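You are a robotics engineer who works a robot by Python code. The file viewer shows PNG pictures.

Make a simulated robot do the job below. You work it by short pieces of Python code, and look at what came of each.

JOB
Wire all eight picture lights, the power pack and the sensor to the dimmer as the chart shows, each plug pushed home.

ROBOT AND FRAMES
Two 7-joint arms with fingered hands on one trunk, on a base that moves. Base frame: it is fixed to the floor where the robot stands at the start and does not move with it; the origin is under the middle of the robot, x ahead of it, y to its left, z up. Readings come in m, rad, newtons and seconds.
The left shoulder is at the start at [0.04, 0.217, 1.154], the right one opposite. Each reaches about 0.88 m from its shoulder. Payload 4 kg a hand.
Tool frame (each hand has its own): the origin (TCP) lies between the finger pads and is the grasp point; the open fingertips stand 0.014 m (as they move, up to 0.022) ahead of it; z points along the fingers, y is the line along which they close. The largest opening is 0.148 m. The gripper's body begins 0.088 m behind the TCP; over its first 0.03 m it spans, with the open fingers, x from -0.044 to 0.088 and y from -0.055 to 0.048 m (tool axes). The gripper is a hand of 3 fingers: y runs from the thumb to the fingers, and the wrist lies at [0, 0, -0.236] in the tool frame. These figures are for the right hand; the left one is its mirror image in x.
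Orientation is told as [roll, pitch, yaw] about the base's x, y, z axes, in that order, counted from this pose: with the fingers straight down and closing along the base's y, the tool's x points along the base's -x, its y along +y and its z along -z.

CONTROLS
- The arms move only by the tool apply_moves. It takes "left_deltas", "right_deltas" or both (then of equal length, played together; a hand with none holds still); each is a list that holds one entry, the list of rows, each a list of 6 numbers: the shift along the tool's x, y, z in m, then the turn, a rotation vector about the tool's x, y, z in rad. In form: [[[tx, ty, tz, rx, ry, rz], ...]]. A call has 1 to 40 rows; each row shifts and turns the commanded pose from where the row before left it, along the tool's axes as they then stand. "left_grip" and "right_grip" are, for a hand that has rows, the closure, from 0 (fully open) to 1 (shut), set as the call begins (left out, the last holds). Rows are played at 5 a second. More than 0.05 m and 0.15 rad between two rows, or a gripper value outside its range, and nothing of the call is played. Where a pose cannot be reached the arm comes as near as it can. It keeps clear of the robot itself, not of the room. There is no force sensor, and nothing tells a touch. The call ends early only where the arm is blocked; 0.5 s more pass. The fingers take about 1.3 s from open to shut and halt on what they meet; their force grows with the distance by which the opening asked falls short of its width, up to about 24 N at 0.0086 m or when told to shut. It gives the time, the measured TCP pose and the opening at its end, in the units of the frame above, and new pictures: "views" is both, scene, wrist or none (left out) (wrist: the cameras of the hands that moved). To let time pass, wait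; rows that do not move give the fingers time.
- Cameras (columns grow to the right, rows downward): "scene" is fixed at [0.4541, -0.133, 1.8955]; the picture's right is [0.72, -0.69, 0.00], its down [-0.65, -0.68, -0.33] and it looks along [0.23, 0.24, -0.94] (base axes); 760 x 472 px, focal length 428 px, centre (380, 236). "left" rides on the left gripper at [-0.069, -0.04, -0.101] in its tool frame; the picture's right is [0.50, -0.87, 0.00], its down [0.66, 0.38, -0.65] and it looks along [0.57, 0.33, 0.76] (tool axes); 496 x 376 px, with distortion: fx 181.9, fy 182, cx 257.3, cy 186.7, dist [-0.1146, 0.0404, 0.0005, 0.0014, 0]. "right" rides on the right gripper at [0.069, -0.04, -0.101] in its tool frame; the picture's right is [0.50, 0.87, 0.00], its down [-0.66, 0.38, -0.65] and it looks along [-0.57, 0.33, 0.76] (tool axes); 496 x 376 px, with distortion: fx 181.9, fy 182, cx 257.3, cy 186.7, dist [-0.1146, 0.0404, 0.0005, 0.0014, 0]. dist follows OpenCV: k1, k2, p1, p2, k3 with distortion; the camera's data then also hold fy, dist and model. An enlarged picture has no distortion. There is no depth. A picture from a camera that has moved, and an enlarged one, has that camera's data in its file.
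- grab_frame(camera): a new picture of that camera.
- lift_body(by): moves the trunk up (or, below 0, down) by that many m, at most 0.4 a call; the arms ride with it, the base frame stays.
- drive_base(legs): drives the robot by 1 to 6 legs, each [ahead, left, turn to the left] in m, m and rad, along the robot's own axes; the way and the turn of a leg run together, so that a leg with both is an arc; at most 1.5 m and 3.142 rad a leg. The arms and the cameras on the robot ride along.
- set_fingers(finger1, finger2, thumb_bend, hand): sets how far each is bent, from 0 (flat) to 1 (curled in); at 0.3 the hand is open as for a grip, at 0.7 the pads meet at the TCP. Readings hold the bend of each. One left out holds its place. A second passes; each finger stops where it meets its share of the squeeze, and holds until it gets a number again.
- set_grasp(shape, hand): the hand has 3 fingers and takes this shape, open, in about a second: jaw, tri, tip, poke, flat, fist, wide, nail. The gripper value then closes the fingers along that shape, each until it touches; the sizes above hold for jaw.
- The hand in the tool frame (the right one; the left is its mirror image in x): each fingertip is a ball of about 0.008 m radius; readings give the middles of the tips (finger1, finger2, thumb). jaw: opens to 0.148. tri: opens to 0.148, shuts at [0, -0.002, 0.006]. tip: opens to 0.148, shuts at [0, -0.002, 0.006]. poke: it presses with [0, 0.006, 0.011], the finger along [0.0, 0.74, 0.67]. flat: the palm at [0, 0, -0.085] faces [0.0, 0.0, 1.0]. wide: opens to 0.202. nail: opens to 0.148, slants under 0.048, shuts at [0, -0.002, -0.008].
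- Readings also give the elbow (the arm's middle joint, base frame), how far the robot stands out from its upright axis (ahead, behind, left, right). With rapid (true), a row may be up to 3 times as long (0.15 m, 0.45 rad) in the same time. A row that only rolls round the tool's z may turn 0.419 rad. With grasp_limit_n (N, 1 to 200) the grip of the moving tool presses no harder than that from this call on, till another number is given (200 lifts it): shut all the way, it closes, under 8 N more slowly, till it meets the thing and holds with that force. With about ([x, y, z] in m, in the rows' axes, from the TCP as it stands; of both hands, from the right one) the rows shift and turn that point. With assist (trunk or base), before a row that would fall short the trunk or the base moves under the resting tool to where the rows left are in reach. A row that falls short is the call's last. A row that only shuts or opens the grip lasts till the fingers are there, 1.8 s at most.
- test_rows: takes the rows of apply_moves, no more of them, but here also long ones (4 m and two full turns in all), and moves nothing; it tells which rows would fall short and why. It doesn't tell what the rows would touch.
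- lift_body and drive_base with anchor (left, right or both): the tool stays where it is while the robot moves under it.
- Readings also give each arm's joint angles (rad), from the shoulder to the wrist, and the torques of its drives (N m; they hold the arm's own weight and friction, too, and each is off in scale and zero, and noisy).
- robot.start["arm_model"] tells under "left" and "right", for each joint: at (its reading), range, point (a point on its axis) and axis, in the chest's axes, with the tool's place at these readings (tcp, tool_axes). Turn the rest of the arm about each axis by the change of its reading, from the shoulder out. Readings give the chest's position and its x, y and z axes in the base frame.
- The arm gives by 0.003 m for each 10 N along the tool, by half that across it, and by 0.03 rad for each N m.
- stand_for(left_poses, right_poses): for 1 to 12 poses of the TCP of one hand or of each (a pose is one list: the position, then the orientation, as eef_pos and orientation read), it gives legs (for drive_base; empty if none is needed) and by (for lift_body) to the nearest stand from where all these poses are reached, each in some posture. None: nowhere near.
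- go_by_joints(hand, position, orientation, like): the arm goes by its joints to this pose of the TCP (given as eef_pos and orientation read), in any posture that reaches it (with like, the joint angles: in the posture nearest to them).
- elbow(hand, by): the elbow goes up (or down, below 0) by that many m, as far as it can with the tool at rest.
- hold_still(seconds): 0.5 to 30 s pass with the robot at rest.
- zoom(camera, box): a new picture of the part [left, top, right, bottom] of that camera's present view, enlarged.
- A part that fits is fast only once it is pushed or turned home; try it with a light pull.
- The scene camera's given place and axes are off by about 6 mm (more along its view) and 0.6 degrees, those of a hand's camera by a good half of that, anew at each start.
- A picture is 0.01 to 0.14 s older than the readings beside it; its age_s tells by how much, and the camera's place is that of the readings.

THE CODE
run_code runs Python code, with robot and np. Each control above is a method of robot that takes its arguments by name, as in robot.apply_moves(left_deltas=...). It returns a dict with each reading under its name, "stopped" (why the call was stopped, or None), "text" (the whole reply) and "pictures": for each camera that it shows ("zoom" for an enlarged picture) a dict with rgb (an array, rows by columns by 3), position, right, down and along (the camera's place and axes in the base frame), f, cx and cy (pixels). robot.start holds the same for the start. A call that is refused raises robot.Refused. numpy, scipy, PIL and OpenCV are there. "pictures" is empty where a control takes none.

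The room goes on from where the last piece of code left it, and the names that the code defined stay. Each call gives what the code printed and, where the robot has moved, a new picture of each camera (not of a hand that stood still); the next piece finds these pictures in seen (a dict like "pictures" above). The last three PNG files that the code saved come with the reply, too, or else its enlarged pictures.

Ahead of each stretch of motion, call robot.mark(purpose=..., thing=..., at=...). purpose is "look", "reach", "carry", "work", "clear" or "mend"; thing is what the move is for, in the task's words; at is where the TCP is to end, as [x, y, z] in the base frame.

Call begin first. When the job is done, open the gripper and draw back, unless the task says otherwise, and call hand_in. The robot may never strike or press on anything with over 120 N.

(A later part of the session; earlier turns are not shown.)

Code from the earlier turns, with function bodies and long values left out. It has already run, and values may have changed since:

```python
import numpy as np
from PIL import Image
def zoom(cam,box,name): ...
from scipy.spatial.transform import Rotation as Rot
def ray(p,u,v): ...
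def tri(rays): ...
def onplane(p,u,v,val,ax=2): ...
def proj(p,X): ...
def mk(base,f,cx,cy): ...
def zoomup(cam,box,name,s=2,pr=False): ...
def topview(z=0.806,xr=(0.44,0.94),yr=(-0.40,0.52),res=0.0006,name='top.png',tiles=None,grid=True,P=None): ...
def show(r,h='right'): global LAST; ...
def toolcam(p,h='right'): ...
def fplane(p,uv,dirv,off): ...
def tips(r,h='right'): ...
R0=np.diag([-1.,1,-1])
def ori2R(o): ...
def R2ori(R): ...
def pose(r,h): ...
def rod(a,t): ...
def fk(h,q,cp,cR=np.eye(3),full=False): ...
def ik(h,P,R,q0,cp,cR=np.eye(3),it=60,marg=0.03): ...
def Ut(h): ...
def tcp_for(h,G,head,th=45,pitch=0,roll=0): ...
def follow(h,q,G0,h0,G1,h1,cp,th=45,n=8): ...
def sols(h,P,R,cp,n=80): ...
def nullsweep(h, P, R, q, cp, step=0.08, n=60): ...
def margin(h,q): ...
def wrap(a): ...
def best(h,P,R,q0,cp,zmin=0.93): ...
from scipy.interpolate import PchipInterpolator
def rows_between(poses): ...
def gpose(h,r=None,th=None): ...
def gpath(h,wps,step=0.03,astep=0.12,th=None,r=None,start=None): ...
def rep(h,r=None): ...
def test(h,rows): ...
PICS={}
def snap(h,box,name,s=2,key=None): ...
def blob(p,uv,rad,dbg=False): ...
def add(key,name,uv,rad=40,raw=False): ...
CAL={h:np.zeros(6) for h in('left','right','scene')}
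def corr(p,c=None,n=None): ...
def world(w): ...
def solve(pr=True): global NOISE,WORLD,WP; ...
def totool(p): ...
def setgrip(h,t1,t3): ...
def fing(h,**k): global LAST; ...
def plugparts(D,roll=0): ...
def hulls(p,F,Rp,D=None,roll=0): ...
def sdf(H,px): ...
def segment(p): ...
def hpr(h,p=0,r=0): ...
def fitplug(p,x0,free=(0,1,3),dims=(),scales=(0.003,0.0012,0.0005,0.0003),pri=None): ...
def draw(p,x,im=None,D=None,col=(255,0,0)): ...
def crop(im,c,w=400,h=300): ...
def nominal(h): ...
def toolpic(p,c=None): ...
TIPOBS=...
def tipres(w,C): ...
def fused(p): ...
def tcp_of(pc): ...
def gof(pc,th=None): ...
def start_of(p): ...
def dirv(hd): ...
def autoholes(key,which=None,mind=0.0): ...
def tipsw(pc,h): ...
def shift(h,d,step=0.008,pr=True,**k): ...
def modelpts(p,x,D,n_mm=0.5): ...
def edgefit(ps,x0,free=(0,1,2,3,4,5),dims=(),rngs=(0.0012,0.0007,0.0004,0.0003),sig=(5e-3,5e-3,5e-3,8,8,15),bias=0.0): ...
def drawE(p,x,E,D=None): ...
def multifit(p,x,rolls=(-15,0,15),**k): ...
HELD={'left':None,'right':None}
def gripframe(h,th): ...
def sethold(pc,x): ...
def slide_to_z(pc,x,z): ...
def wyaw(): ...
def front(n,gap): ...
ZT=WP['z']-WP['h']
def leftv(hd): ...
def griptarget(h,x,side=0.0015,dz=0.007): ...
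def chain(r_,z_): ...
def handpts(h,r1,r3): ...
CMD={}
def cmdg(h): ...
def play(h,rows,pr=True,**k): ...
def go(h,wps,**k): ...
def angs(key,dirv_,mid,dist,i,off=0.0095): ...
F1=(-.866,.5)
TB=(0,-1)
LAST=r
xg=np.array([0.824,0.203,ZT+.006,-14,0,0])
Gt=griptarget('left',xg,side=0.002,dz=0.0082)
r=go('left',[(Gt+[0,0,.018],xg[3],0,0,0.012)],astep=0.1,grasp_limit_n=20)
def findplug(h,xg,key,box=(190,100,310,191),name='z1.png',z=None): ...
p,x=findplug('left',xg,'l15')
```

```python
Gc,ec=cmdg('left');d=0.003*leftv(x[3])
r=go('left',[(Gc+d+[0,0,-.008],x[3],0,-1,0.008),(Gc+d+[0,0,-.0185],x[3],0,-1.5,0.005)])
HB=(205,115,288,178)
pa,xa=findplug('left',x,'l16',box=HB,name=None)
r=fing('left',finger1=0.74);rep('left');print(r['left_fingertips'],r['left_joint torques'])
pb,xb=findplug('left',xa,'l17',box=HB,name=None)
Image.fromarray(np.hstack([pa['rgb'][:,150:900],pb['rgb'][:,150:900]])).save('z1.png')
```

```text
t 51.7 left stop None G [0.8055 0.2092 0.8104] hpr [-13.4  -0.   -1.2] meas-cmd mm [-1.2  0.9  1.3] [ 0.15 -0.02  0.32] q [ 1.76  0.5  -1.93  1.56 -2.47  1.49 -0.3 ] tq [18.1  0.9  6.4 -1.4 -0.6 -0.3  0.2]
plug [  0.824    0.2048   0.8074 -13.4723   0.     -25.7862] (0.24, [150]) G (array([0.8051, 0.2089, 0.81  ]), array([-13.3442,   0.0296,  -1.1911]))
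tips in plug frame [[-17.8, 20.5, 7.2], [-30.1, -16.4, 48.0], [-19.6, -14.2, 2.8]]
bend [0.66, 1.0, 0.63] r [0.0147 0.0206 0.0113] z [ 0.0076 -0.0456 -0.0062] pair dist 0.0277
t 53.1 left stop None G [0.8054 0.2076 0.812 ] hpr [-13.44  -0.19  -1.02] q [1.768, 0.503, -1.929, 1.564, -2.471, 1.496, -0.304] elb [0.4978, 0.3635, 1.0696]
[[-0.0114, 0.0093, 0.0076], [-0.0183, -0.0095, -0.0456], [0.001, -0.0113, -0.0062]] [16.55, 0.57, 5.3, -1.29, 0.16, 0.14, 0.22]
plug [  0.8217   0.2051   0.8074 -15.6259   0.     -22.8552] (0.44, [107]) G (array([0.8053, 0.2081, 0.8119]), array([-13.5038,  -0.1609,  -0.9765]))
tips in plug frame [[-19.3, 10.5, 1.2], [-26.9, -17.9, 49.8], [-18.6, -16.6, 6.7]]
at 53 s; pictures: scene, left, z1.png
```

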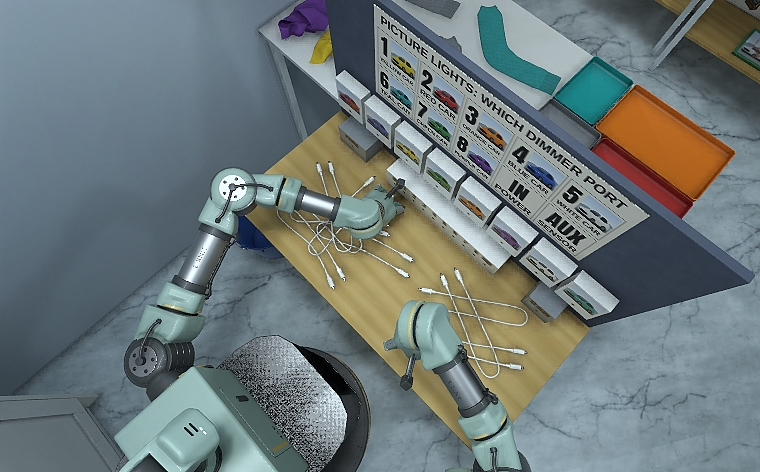

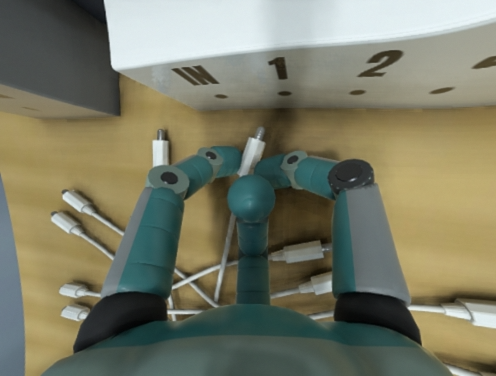

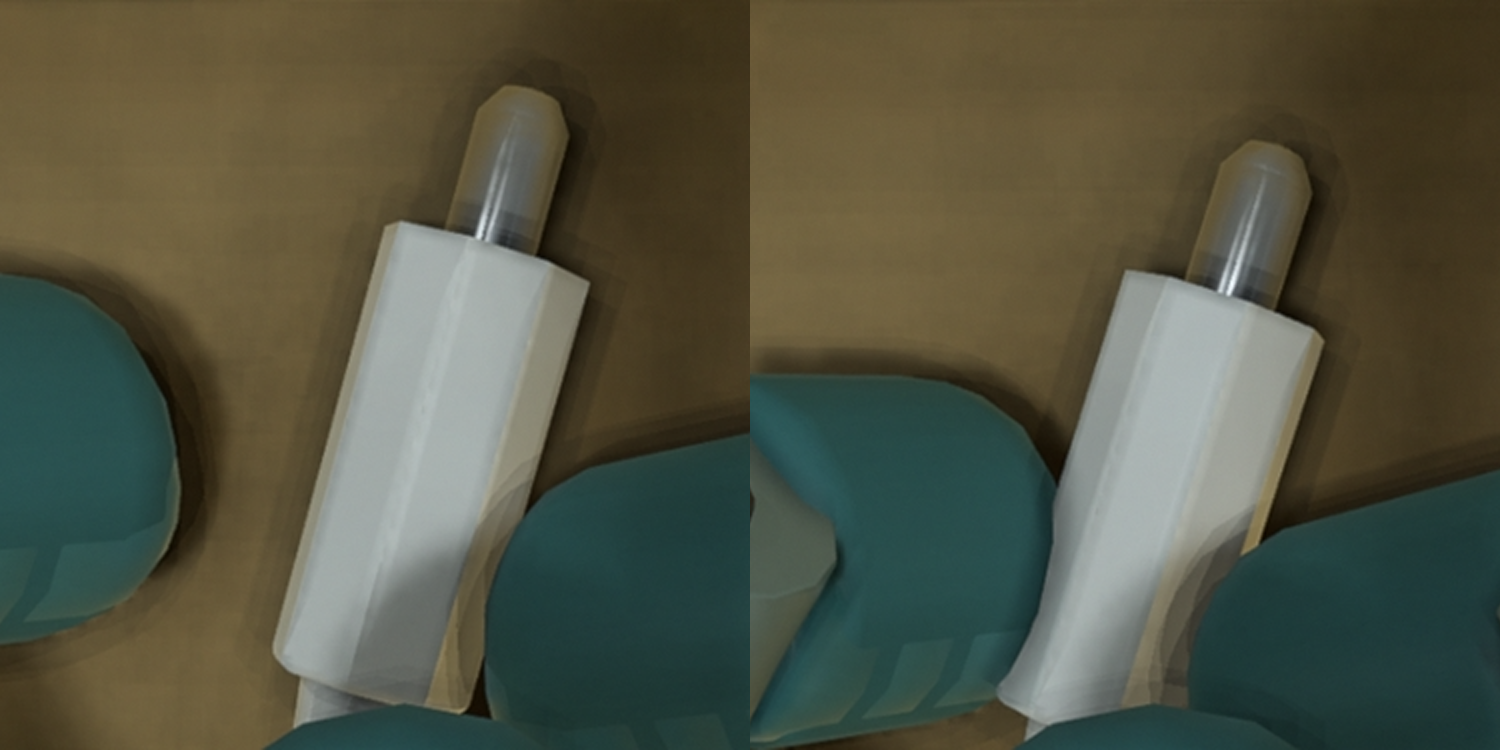

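```python
def state(h,x,key,name='z1.png',box=HB,pr=True,wide=False):
    p=fused(snap(h,box,None,s=2,key=key))
    x,D,e=fitplug(p,x);x,D,e,E=multifit(p,x);G=gof(p)
    if pr:print(key,'plug',x,e[:2],'G',G[0],G[1].round(1));print('   tips',p['tips'].tolist(),'in plug frame',(((tipsw(p,h)-x[:3])@hpr(x[3],x[4]))*1000).round(1).tolist())
    if name:Image.fromarray(drawE(p,x,E[0])).save(name)
    return p,x
print('l16 free',multifit(pa,xa)[0],'l17 free',multifit(pb,xb)[0])
r=robot.hold_still(seconds=0.5);LAST=r;tips(r,'left');print(r['time_s'],r['left_joint torques'])
pc_,xc=state('left',xb,'l18')
a=snap('right',[295,235,345,273],'z2.png',s=1)
```

```text
l16 free [  0.824    0.2049   0.807  -13.2039   1.055  -25.5101] l17 free [  0.8215   0.205    0.8078 -15.3755   1.9156 -24.0127]
bend [0.65, 1.0, 0.63] r [0.0172 0.0206 0.01  ] z [ 0.0073 -0.0456 -0.0067] pair dist 0.0277
53.9 [16.37, 1.25, 5.06, -1.8, 0.0, 0.17, 0.21]
l18 plug [  0.822    0.2051   0.8073 -16.2813   2.1834 -24.0229] (0.25, [110]) G [0.8057 0.2086 0.8114] [-13.6  -0.2  -0.9]
   tips [[-0.0139, 0.0101, 0.0073], [-0.0183, -0.0095, -0.0456], [-0.0009, -0.01, -0.0067]] in plug frame [[-18.8, 12.8, 1.8], [-28.6, -17.7, 48.4], [-18.8, -14.5, 7.1]]
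at 54 s; pictures: scene, z1.png, z2.png
```

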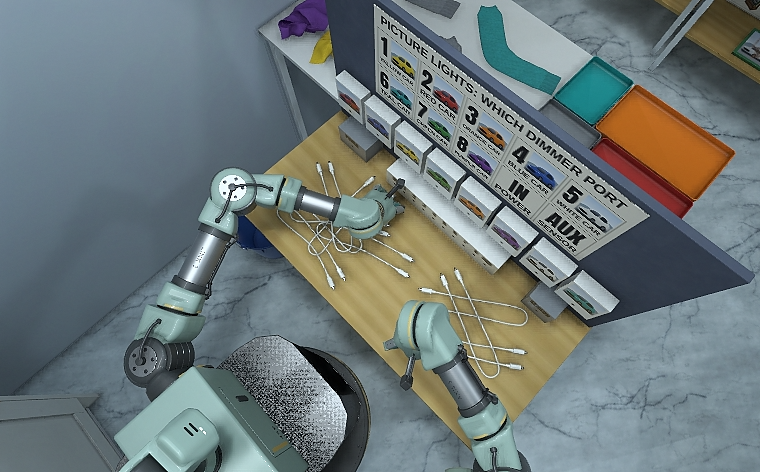

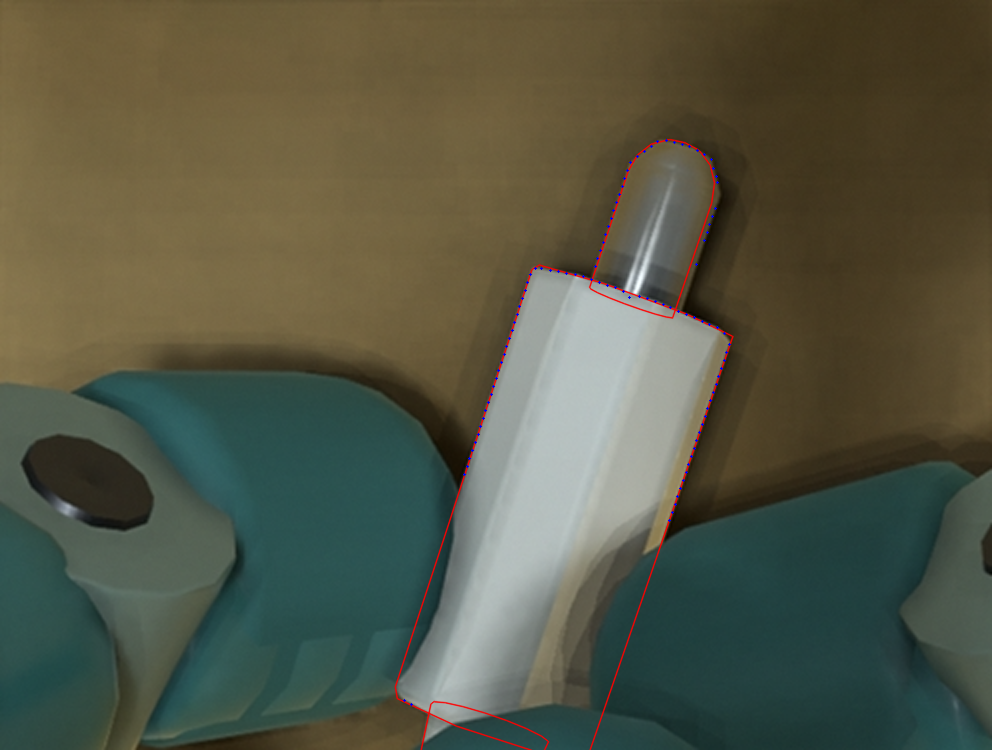

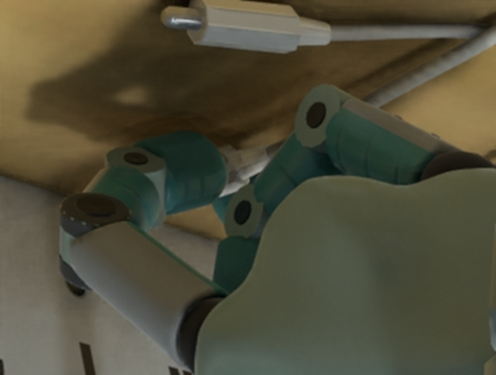

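```python
robot.mark(purpose='carry',thing='plug to the IN port',at=[0.82,0.222,0.83])
r=shift('left',[0,0,0.014],0.005)
xx=xc.copy();xx[2]+=0.011
pd,xd=state('left',xx,'l19',name=None)
r=robot.hold_still(seconds=1.0);LAST=r;print(r['time_s'])
pe,xe=state('left',xd,'l20',name=None)
Image.fromarray(np.hstack([pd['rgb'][:,150:900],pe['rgb'][:,150:900]])).save('z1.png')
a=snap('right',[295,235,345,273],'z2.png',s=2)
```

```text
t 55.2 left stop None G [0.8078 0.2096 0.8225] hpr [-13.4   0.1  -1.2] meas-cmd mm [ 1.   1.2 -0.6] [0.18 0.05 0.32] q [ 1.79  0.5  -1.92  1.56 -2.45  1.51 -0.33] tq [19.2  0.9  6.5 -2.  -0.4 -0.2  0.2]
l19 plug [  0.8236   0.1982   0.8107 -10.1778   2.6403  10.9594] (0.47, [103]) G [0.8079 0.209  0.8222] [-13.3   0.   -1.2]
   tips [[-0.0029, 0.0021, 0.0018], [-0.0183, -0.0095, -0.0456], [-0.0011, -0.0115, -0.0042]] in plug frame [[-23.0, 8.0, 7.5], [-31.5, -7.4, 55.5], [-18.9, -5.5, 12.5]]
56.6
l20 plug [  0.8236   0.1983   0.8108 -10.1447   2.6276  10.7525] (0.42, [103]) G [0.808  0.209  0.8221] [-13.3   0.   -1.2]
   tips [[-0.0023, 0.0023, 0.0021], [-0.0183, -0.0095, -0.0456], [0.0001, -0.0128, -0.0021]] in plug frame [[-23.3, 7.8, 6.7], [-31.5, -7.5, 55.4], [-17.7, -6.6, 10.1]]
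at 57 s; pictures: scene, left, z1.png, z2.png
```

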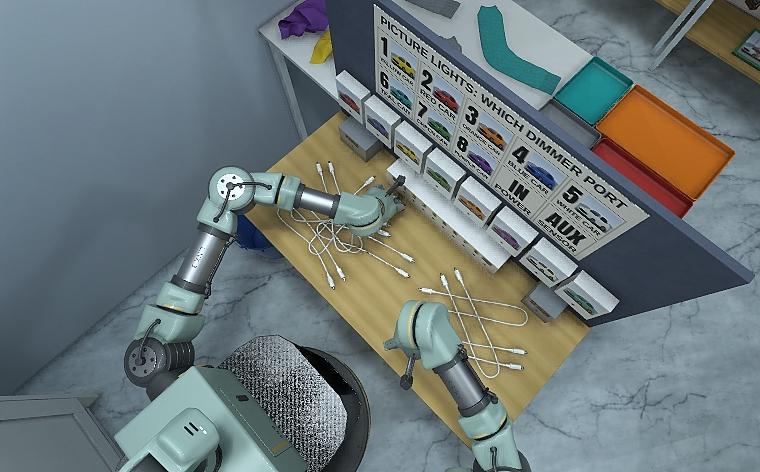

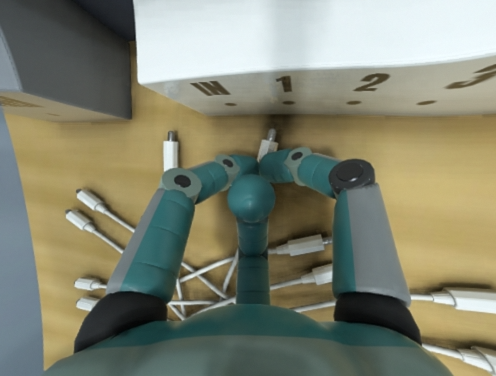

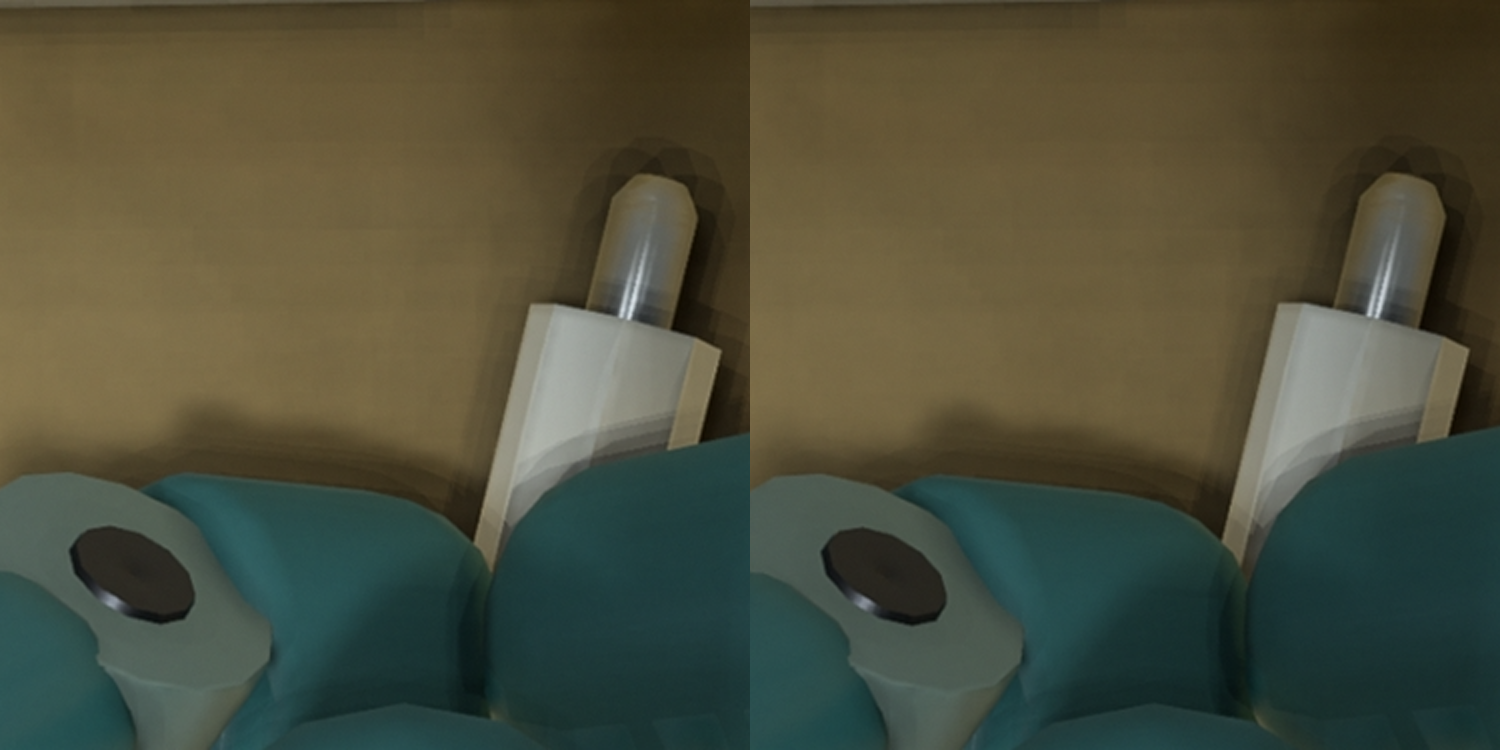

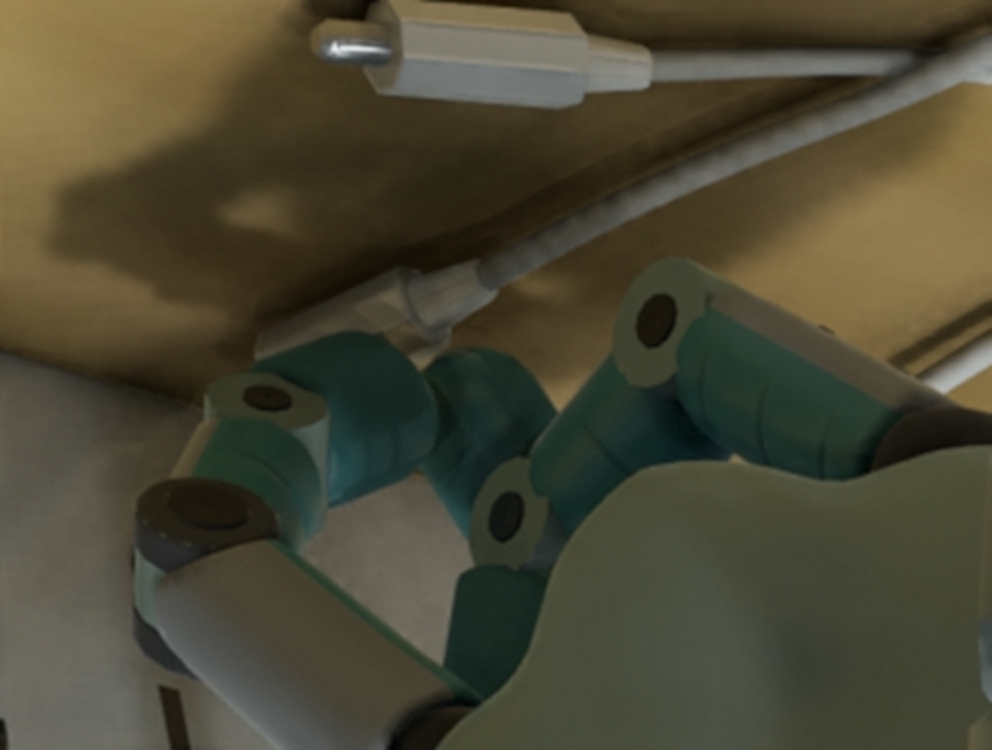

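```python
robot.mark(purpose='mend',thing='dropped plug for the IN port',at=[0.76,0.21,0.88])
TH=25;setgrip('left',[-.866*.016,.5*.016,-.008],[0,-.016,-.0075])
g,A=gripframe('left',TH);print(((handpts('left',.016,.016)['f2'][1]-g)@A*1000).round(),((np.array([-.069,-.04,-.101])-g)@A*1000).round(),cmdg('left'))
r=go('left',[([0.765,0.21,0.885],-10,0,0,0.02)],astep=0.1)
r=robot.set_grasp(shape='nail',hand='left');LAST=r
r=go('left',[([0.785,0.205,0.865],-10,0,0,0.005)],left_grip=0.835);tips(r,'left')
r=robot.hold_still(seconds=0.5);LAST=r;tips(r,'left')
snap('left',[150,90,370,257],'z1.png',s=2,key='ln1')
```

```text
[-49.   1.  13.] [ 26.   2. 115.] (array([0.8022, 0.2038, 0.8307]), array([ 1.457 , -7.7172, 13.7088]))
t 58.0 left stop None G [0.7668 0.2109 0.8863] hpr [-10.    0.1   0.2] meas-cmd mm [1.8 0.9 1.3] [0.02 0.14 0.22] q [ 1.85  0.69 -1.76  1.59 -2.06  1.44 -0.71] tq [17.3  0.   6.7 -1.5 -0.3 -0.3  0.2]
t 60.9 left stop None G [0.7853 0.2056 0.865 ] hpr [-10.    0.1   0.2] meas-cmd mm [ 0.3  0.6 -0. ] [0.02 0.14 0.22] q [ 1.8   0.65 -1.76  1.51 -2.06  1.4  -0.73] tq [17.9  0.5  6.9 -1.2 -0.3 -0.4  0.2]
bend [0.65, 0.65, 0.44] r [0.0247 0.0244 0.0341] z [-0.0074 -0.0081 -0.0045] pair dist 0.0508
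bend [0.71, 0.71, 0.56] r [0.0188 0.0185 0.0207] z [-0.0105 -0.01   -0.0094] pair dist 0.0338
at 62 s; pictures: scene, left, z1.png
```

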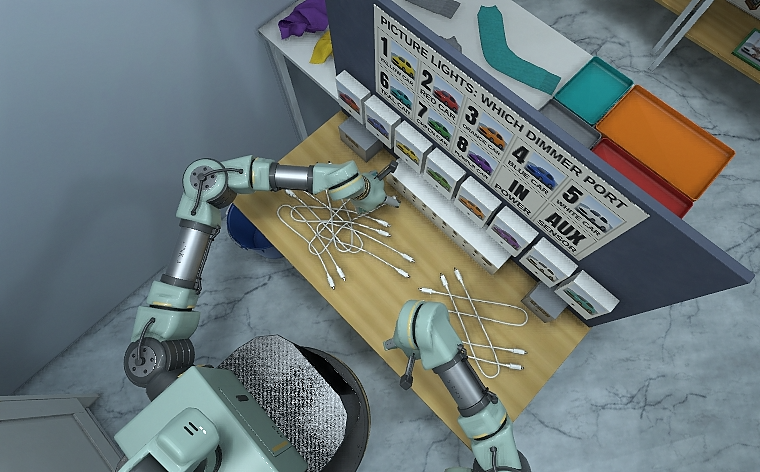

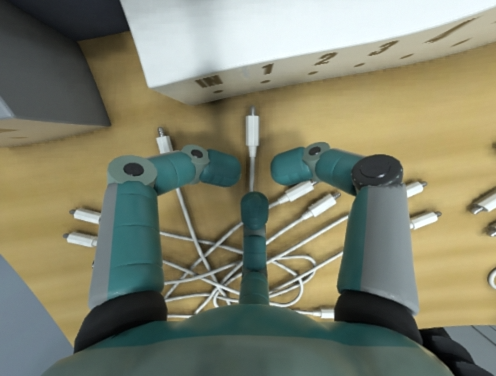

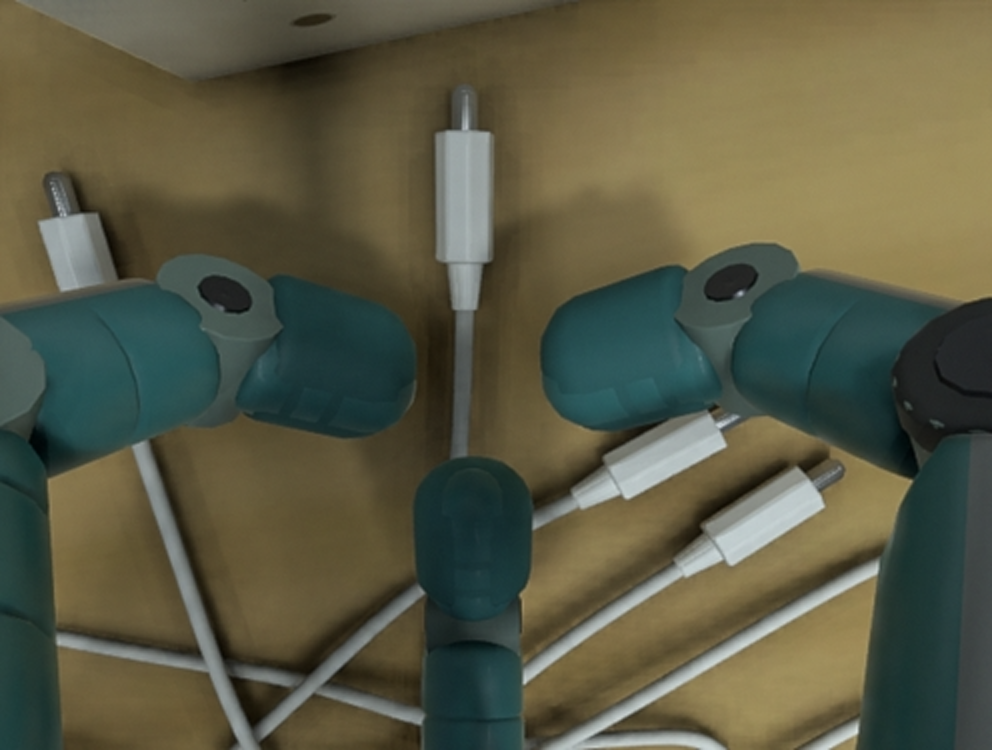

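```python
r=fing('left',finger2=1.0)
setgrip('left',[-.866*.0195,.5*.0195,-.0095],[0,-.0105,-.0055])
xg=np.array([0.824,0.199,ZT+.006,-10,0,0]);Gt=griptarget('left',xg,side=-0.0015,dz=0.009)
r=go('left',[(Gt+[0,0,.018],xg[3],0,0,0.012)],astep=0.1);tips(r,'left')
p,x=findplug('left',xg,'l21',box=(190,110,310,201))
```

```text
bend [0.69, 0.94, 0.56] r [0.0191 0.013  0.0197] z [-0.0074 -0.0371 -0.0071] pair dist 0.0335
t 64.5 left stop None G [0.8071 0.2046 0.8288] hpr [-9.8  0.6  0.2] meas-cmd mm [0.5 1.  0.4] [0.21 0.55 0.22] q [ 1.66  0.64 -1.67  1.36 -1.96  1.3  -0.7 ] tq [18.9  1.1  6.8 -0.8 -0.2 -0.5  0.2]
bend [0.69, 1.0, 0.56] r [0.0191 0.02   0.0197] z [-0.0074 -0.0455 -0.0071] pair dist 0.0335
plug [  0.8236   0.1997   0.8074 -10.6164   0.     -11.7059] (0.85, [131]) G (array([0.8068, 0.2049, 0.8295]), array([-9.7595,  0.4951,  0.187 ]))
tips in plug frame [[-17.0, 14.7, 20.2], [-21.3, 4.5, 62.2], [-12.8, -17.9, 26.9]]
at 65 s; pictures: scene, left, z1.png
```

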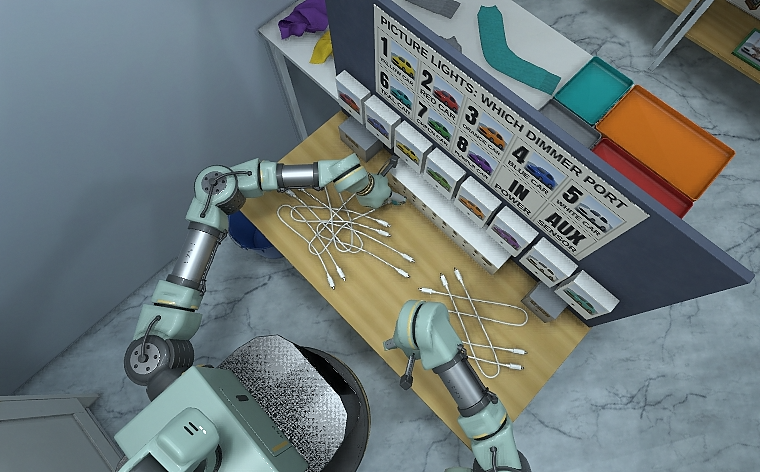

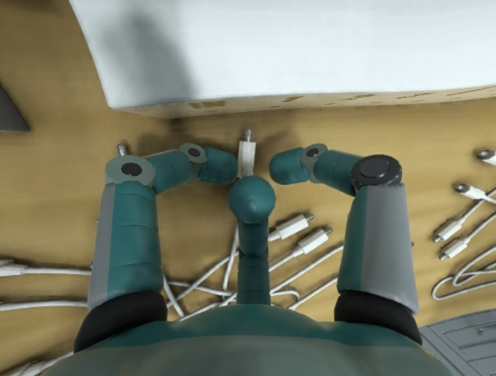

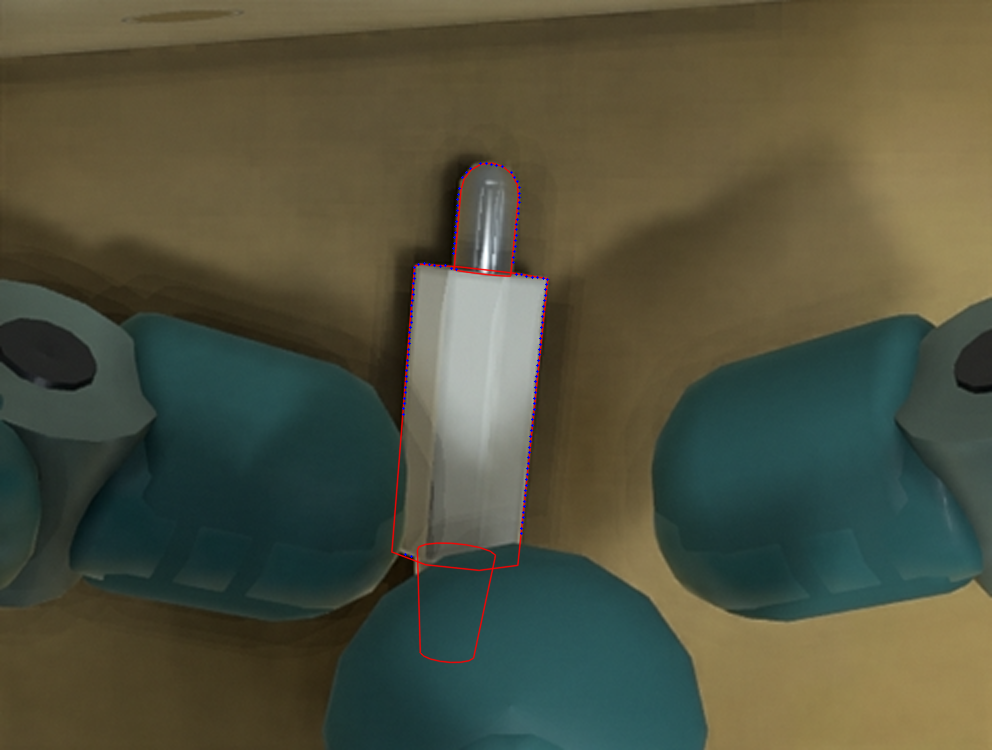

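```python
p21=p
Gc,ec=cmdg('left');d=0.0018*leftv(x[3])
r=go('left',[(Gc+d+[0,0,-.008],x[3],0,0,0.008),(Gc+d+[0,0,-.019],x[3],0,0,0.005)])
pa,xa=findplug('left',x,'l22',box=(190,110,310,201),name=None)
r=fing('left',thumb_bend=0.69);r=robot.hold_still(seconds=0.5);LAST=r;rep('left');print(r['left_joint torques'])
pb,xb=state('left',xa,'l23',box=(190,110,310,201),name=None)
Image.fromarray(np.vstack([pa['rgb'][120:650],pb['rgb'][120:650]])).save('z1.png')
a=snap('right',[295,235,345,273],'z2.png',s=2)
```

```text
t 65.7 left stop None G [0.8062 0.2067 0.81  ] hpr [-10.2   0.4   0.3] meas-cmd mm [-0.7  1.3  0.6] [0.42 0.43 0.25] q [ 1.63  0.64 -1.66  1.36 -1.96  1.26 -0.7 ] tq [17.4  0.8  6.2 -0.9  0.  -0.4  0.2]
plug [  0.8235   0.2004   0.8074 -10.5968   0.      36.4965] (1.45, [130]) G (array([0.8066, 0.2072, 0.8098]), array([-10.2335,   0.4244,   0.2273]))
tips in plug frame [[-17.3, 16.3, 0.5], [-21.8, 6.2, 42.5], [-13.4, -16.3, 7.2]]
bend [0.67, 1.0, 0.75] r [0.023  0.02   0.0008] z [-0.0072 -0.0455 -0.0024] pair dist 0.0228
t 67.7 left stop None G [0.8065 0.2103 0.8123] hpr [-10.36   0.19   0.24] q [1.628, 0.644, -1.663, 1.36, -1.962, 1.264, -0.703] elb [0.4772, 0.4127, 1.0283]
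[15.07, 0.03, 5.06, -0.5, 0.11, -0.07, 0.19]
l23 plug [  0.8213   0.2043   0.8101 -28.1056   0.8319  -7.6647] (0.58, [97]) G [0.8069 0.2074 0.812 ] [-10.4   0.1   0.2]
   tips [[-0.0185, 0.0103, -0.0081], [-0.0166, -0.0111, -0.0455], [-0.0006, -0.0067, -0.005]] in plug frame [[-17.2, 10.3, 0.6], [-19.4, -2.8, 41.7], [-12.4, -14.1, -0.0]]
at 69 s; pictures: scene, left, z1.png, z2.png
```

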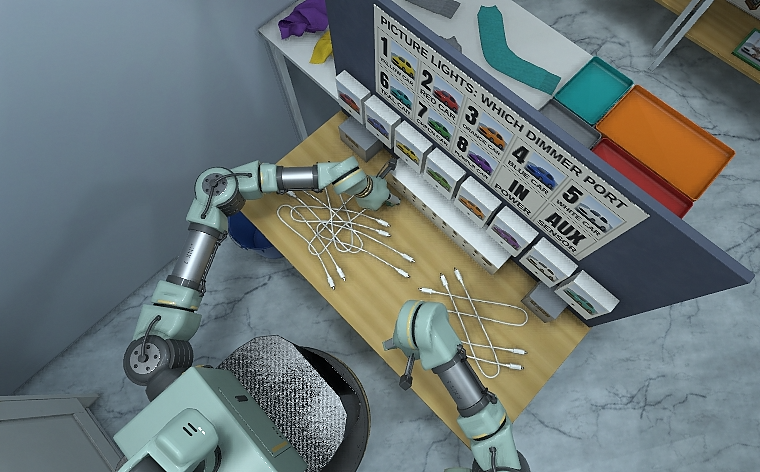

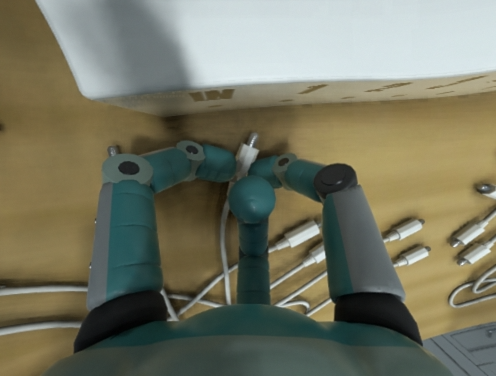

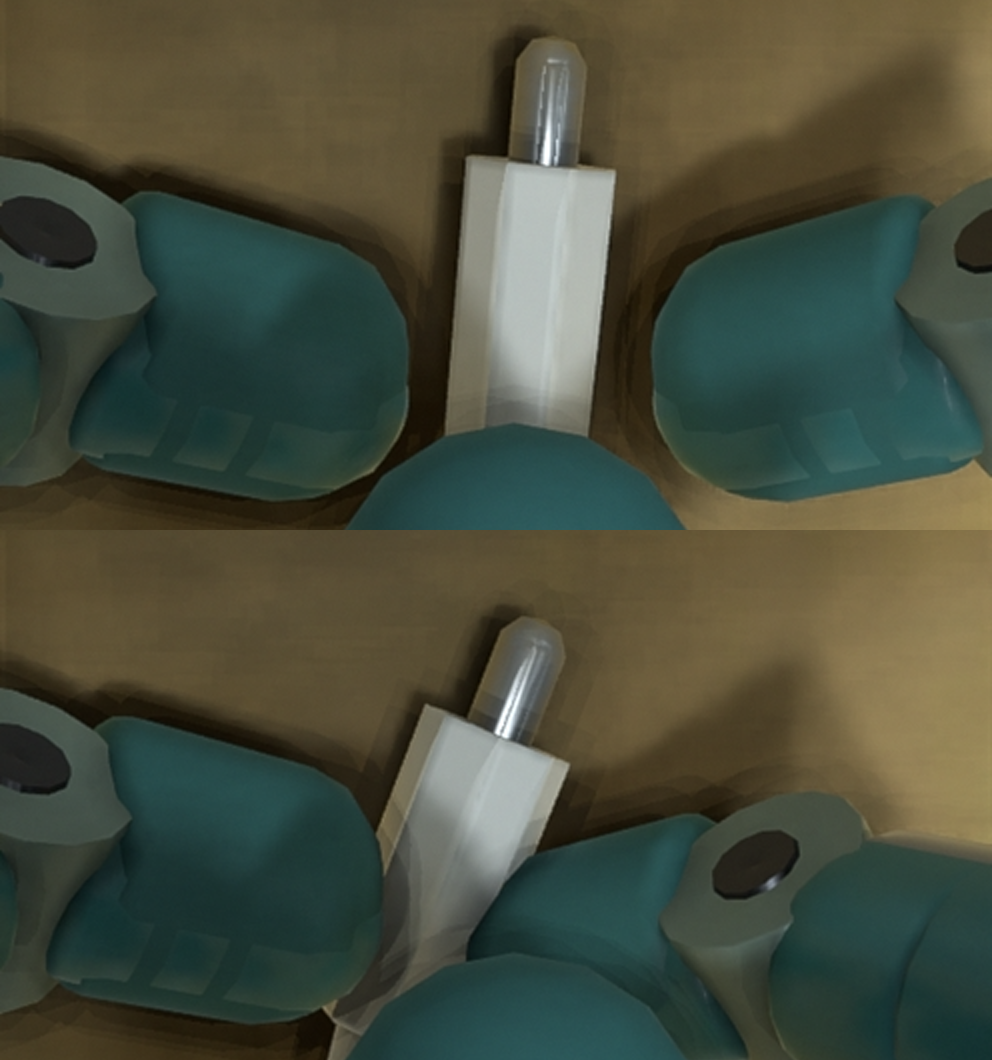

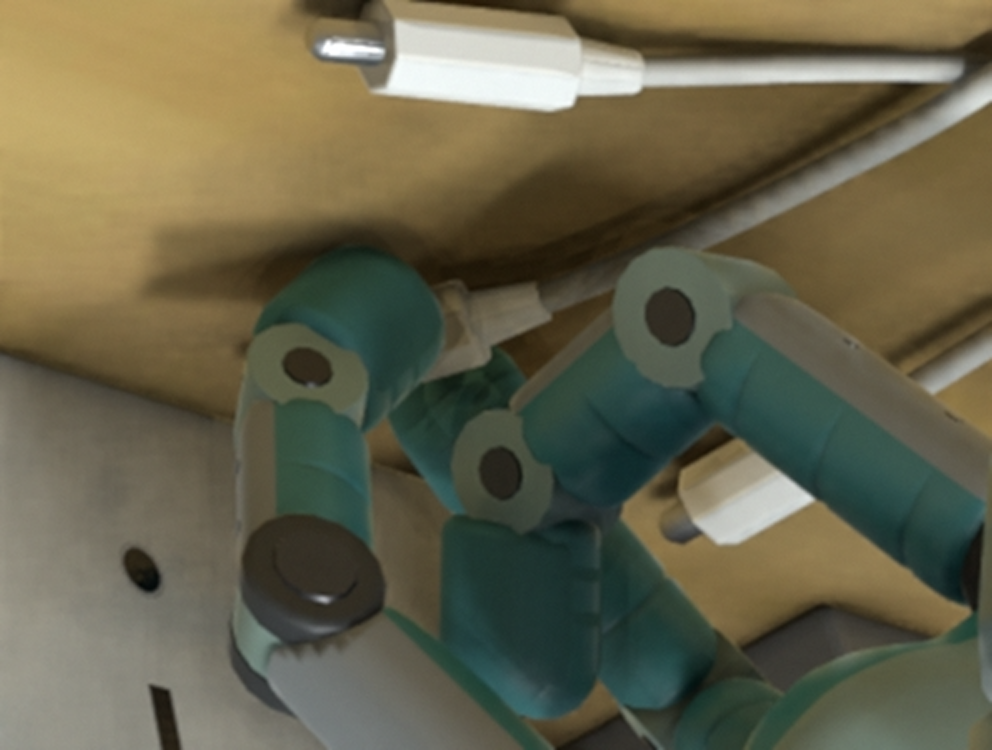

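```python
robot.mark(purpose='carry',thing='plug to the IN port',at=[0.82,0.222,0.83])
HB=(210,120,293,183)
pb2,xb2=state('left',xb,'l23h',box=HB,name=None)
r=shift('left',[0,0,0.016],0.005)
xx=xb2.copy();xx[2]+=0.013
pd,xd=state('left',xx,'l24',box=HB,name=None)
r=robot.hold_still(seconds=1.0);LAST=r;print(r['time_s'])
pe,xe=state('left',xd,'l25',box=HB,name=None)
Image.fromarray(np.hstack([q['rgb'][50:,250:750] for q in(pb2,pd,pe)])).save('z1.png')
a=snap('right',[295,235,345,273],'z2.png',s=1)
```

```text
l23h plug [  0.8211   0.205    0.8062 -27.7834   0.6762  -1.1604] (0.55, [100]) G [0.8062 0.2093 0.8131] [-10.3   0.2   0.2]
   tips [[-0.0185, 0.0103, -0.0081], [-0.0166, -0.0111, -0.0455], [-0.0006, -0.0067, -0.005]] in plug frame [[-18.2, 11.2, 5.7], [-20.3, -1.9, 46.8], [-13.5, -13.2, 5.0]]
t 70.2 left stop None G [0.8074 0.2075 0.825 ] hpr [-10.3   0.3   0.2] meas-cmd mm [ 0.6  2.  -0.4] [0.27 0.31 0.2 ] q [ 1.66  0.64 -1.66  1.36 -1.95  1.29 -0.71] tq [19.4  0.3  6.9 -1.2  0.  -0.4  0.1]
l24 plug [  0.8237   0.2071   0.8047 -17.0366   2.6189   1.7318] (0.49, [127]) G [0.8075 0.2074 0.8247] [-10.4   0.3   0.1]
   tips [[-0.0185, 0.0103, -0.0081], [-0.0166, -0.0111, -0.0455], [0.0004, -0.0057, -0.0009]] in plug frame [[-16.6, 10.1, 18.2], [-22.4, -2.3, 59.1], [-15.9, -15.2, 13.2]]
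71.5
l25 plug [  0.8239   0.2072   0.8057 -17.143    2.6352   0.3599] (0.33, [119]) G [0.8077 0.2071 0.8249] [-10.4   0.3   0.1]
   tips [[-0.0185, 0.0103, -0.0081], [-0.0166, -0.0111, -0.0455], [0.0, -0.0025, -0.001]] in plug frame [[-16.5, 9.8, 17.3], [-22.4, -2.7, 58.2], [-17.5, -13.0, 11.3]]
at 71 s; pictures: scene, left, z1.png, z2.png
```

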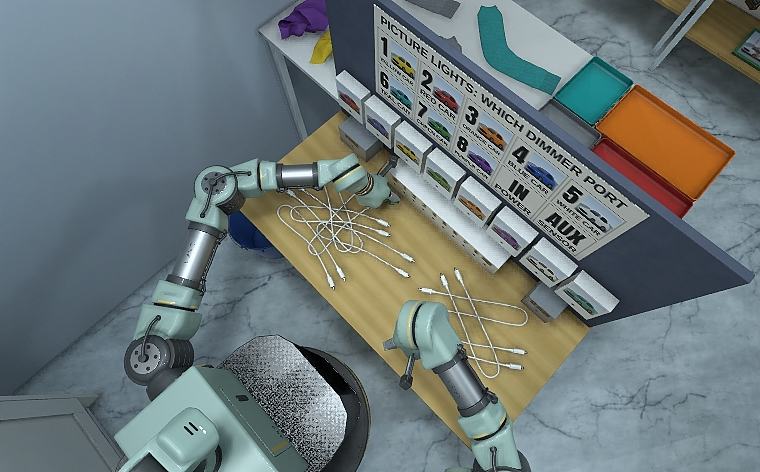

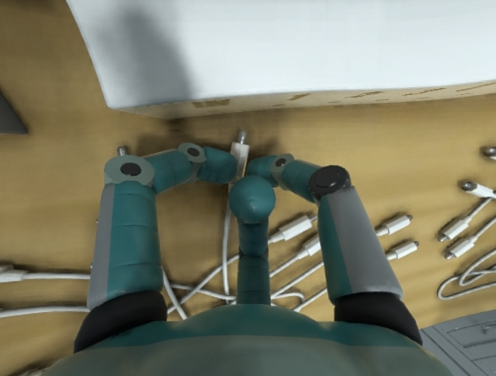

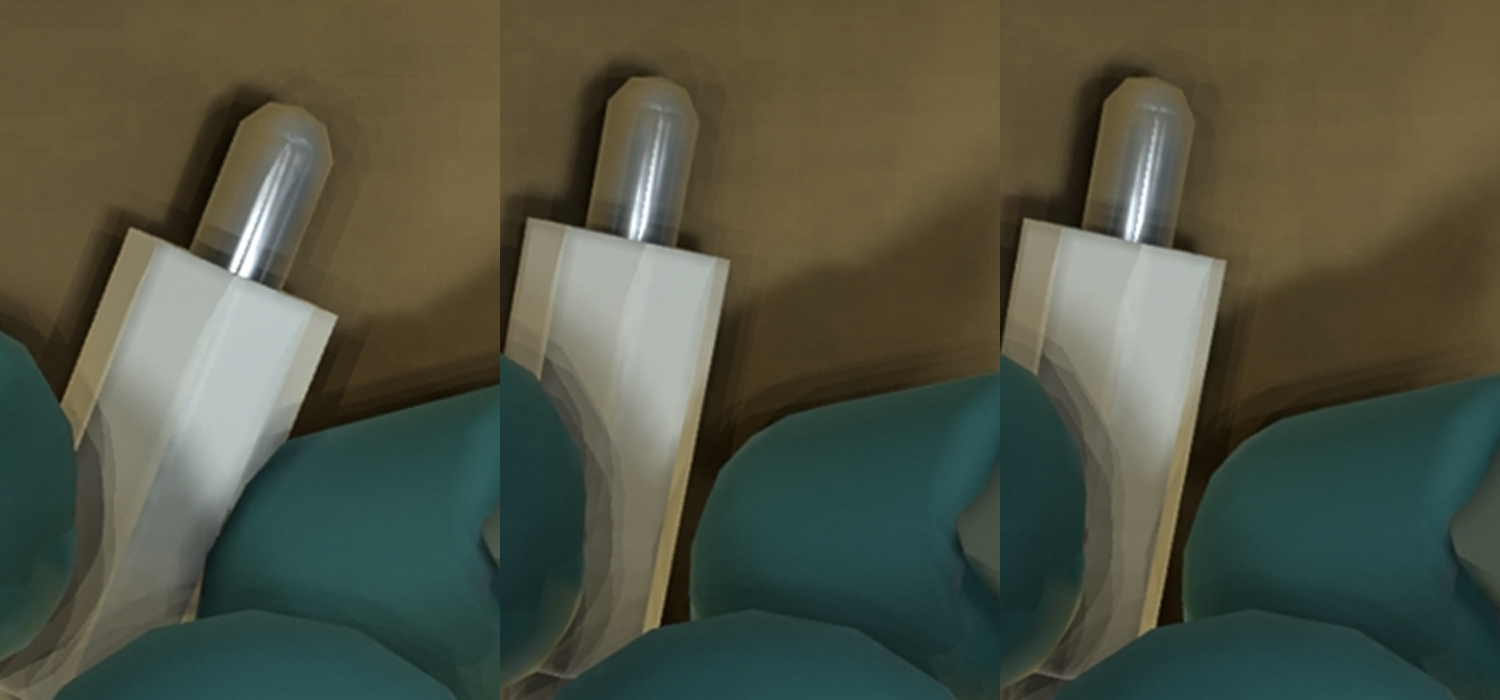

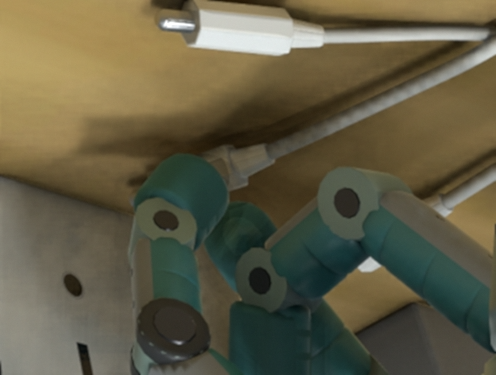

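```python
TIPOBS+=[('rn2',2,(428,288),1),('rn2',0,(547,286),-1),('rn2',1,(488,409),0),('rn1',2,(427,286),1),('rn1',0,(546,286),-1)]
nominal('left');nominal('right');solve(False);ZT=WP['z']-WP['h'];print(ZT,CAL,tipres(WP,CAL).round(1))
CMD['right']=pose(LAST,'right')
def tpath(h,wps,step=0.03,astep=0.12):
    """waypoints (P,R,step) of the TCP, from the commanded pose"""
    P0,Ra=CMD[h];X=[np.r_[P0,0,0,0]];T=[0]
    for w in wps:
        x=np.r_[w[0],Rot.from_matrix(w[1]@Ra.T).as_rotvec()];d=x-X[-1];st=w[2] if len(w)>2 else step
        T.append(T[-1]+max(np.linalg.norm(d[:3])/st,np.linalg.norm(d[3:])/astep,.5));X.append(x)
    X=np.array(X);T=np.array(T);f=PchipInterpolator(T,X) if len(T)>2 else (lambda t:X[0]+np.outer(t/T[-1],X[1]-X[0]))
    n=int(np.ceil(T[-1]))
    while True:
        rows=rows_between([(x[:3],Rot.from_rotvec(x[3:]).as_matrix()@Ra) for x in f(np.linspace(0,T[-1],n+1))]);a=np.array(rows)
        if np.linalg.norm(a[:,:3],axis=1).max()<0.048 and np.linalg.norm(a[:,3:],axis=1).max()<0.145:return rows
        n+=1
def tgo(h,wps,**k):
    kk={a:k.pop(a) for a in list(k) if a in('step','astep')};rows=tpath(h,wps,**kk)
    t=robot.test_rows(**{h+'_deltas':[rows[:40]]})['text']
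    if not t.startswith('every row'):print('NOT MOVED',len(rows),t);raise RuntimeError('unreachable')
    r=play(h,rows,pr=False,**k);P,R=pose(r,h);print('t',r['time_s'],r['stopped'],'tcp',P,'meas-cmd',((P-CMD[h][0])*1000).round(1),'tq',np.round(r[h+'_joint torques'],1));return r
T=topview(name='z1.png',xr=(0.50,0.88),yr=(-0.42,0.02),res=0.0005,P=lambda p:corr(dict(p,hand='scene')))
```

```text
0.8028784910148214 {'left': array([ 0.0018,  0.0026,  0.0024, -0.001 ,  0.0027, -0.0003]), 'right': array([-0.0002,  0.0018,  0.0022,  0.0039,  0.0002,  0.0047]), 'scene': array([-0.0015, -0.0042,  0.0063,  0.0007, -0.0035,  0.0099])} [ 0.  -0.6  0.   1.6  0.2  1.3 -1.3 -0.1  0.8  0.7 -0.1  1.6  0.8 -0.4 -0.1 -0.5 -0.   0.7  0.   0.9  0.2 -0.1  0.3  0.7]
at 71 s; pictures: z1.png
```

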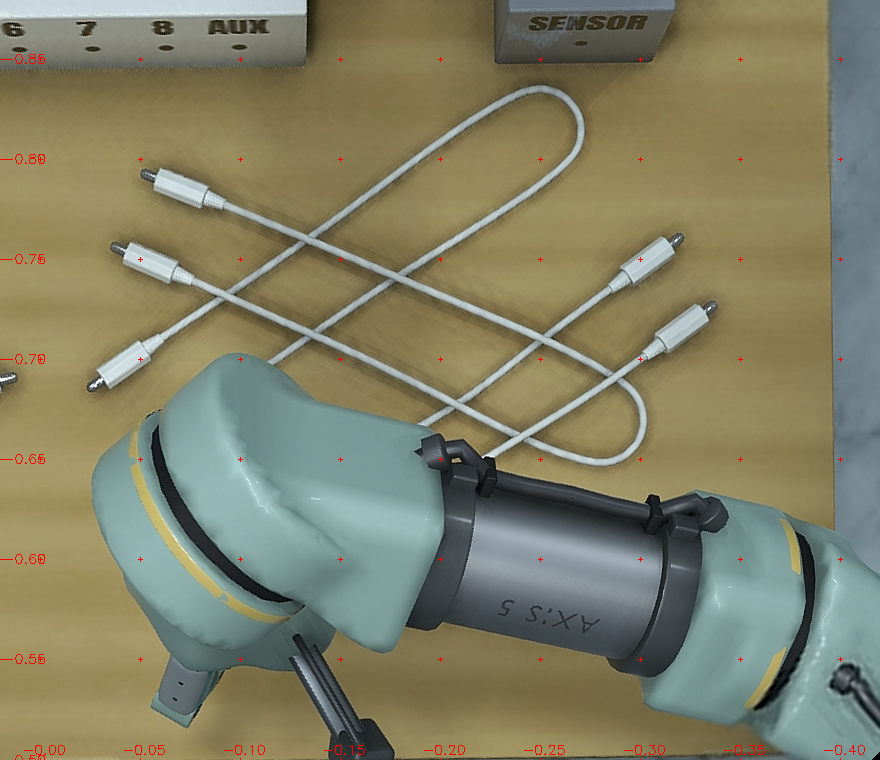

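```python
def Rdown(yaw):return Rot.from_euler('z',yaw,degrees=True).as_matrix()@R0
hd=-53;C=np.array([0.716,-0.321,ZT])
robot.mark(purpose='reach',thing='plug of the cable for the teal light',at=list(C))
r=tgo('right',[(C+0.004*leftv(hd)+[0,0,0.03],Rdown(hd))],right_grip=0.80,grasp_limit_n=8)
r=robot.hold_still(seconds=0.5);LAST=r;tips(r,'right')
xg=np.r_[C[:2]+0.013*dirv(hd)[:2],ZT+.006,hd,0,0]
p,x=findplug('right',xg,'r1',box=(190,130,330,236))
```

```text
t 74.1 None tcp [ 0.7182 -0.3202  0.8327] meas-cmd [-1.  -1.6 -0.2] tq [21.2  1.   6.  -0.5 -0.4  0.1 -0.1]
bend [0.67, 0.67, 0.55] r [0.0214 0.0229 0.0229] z [-0.0079 -0.008  -0.0073] pair dist 0.0381
plug [  0.7223  -0.3332   0.8089 -54.3955   0.     -20.373 ] (0.33, [120]) G (array([ 0.7123, -0.3157,  0.8314]), array([169.4136,  23.6537,  19.5477]))
tips in plug frame [[-32.1, 14.3, 32.5], [7.0, 15.8, 32.6], [-12.4, -18.3, 32.0]]
at 75 s; pictures: scene, right, z1.png
```

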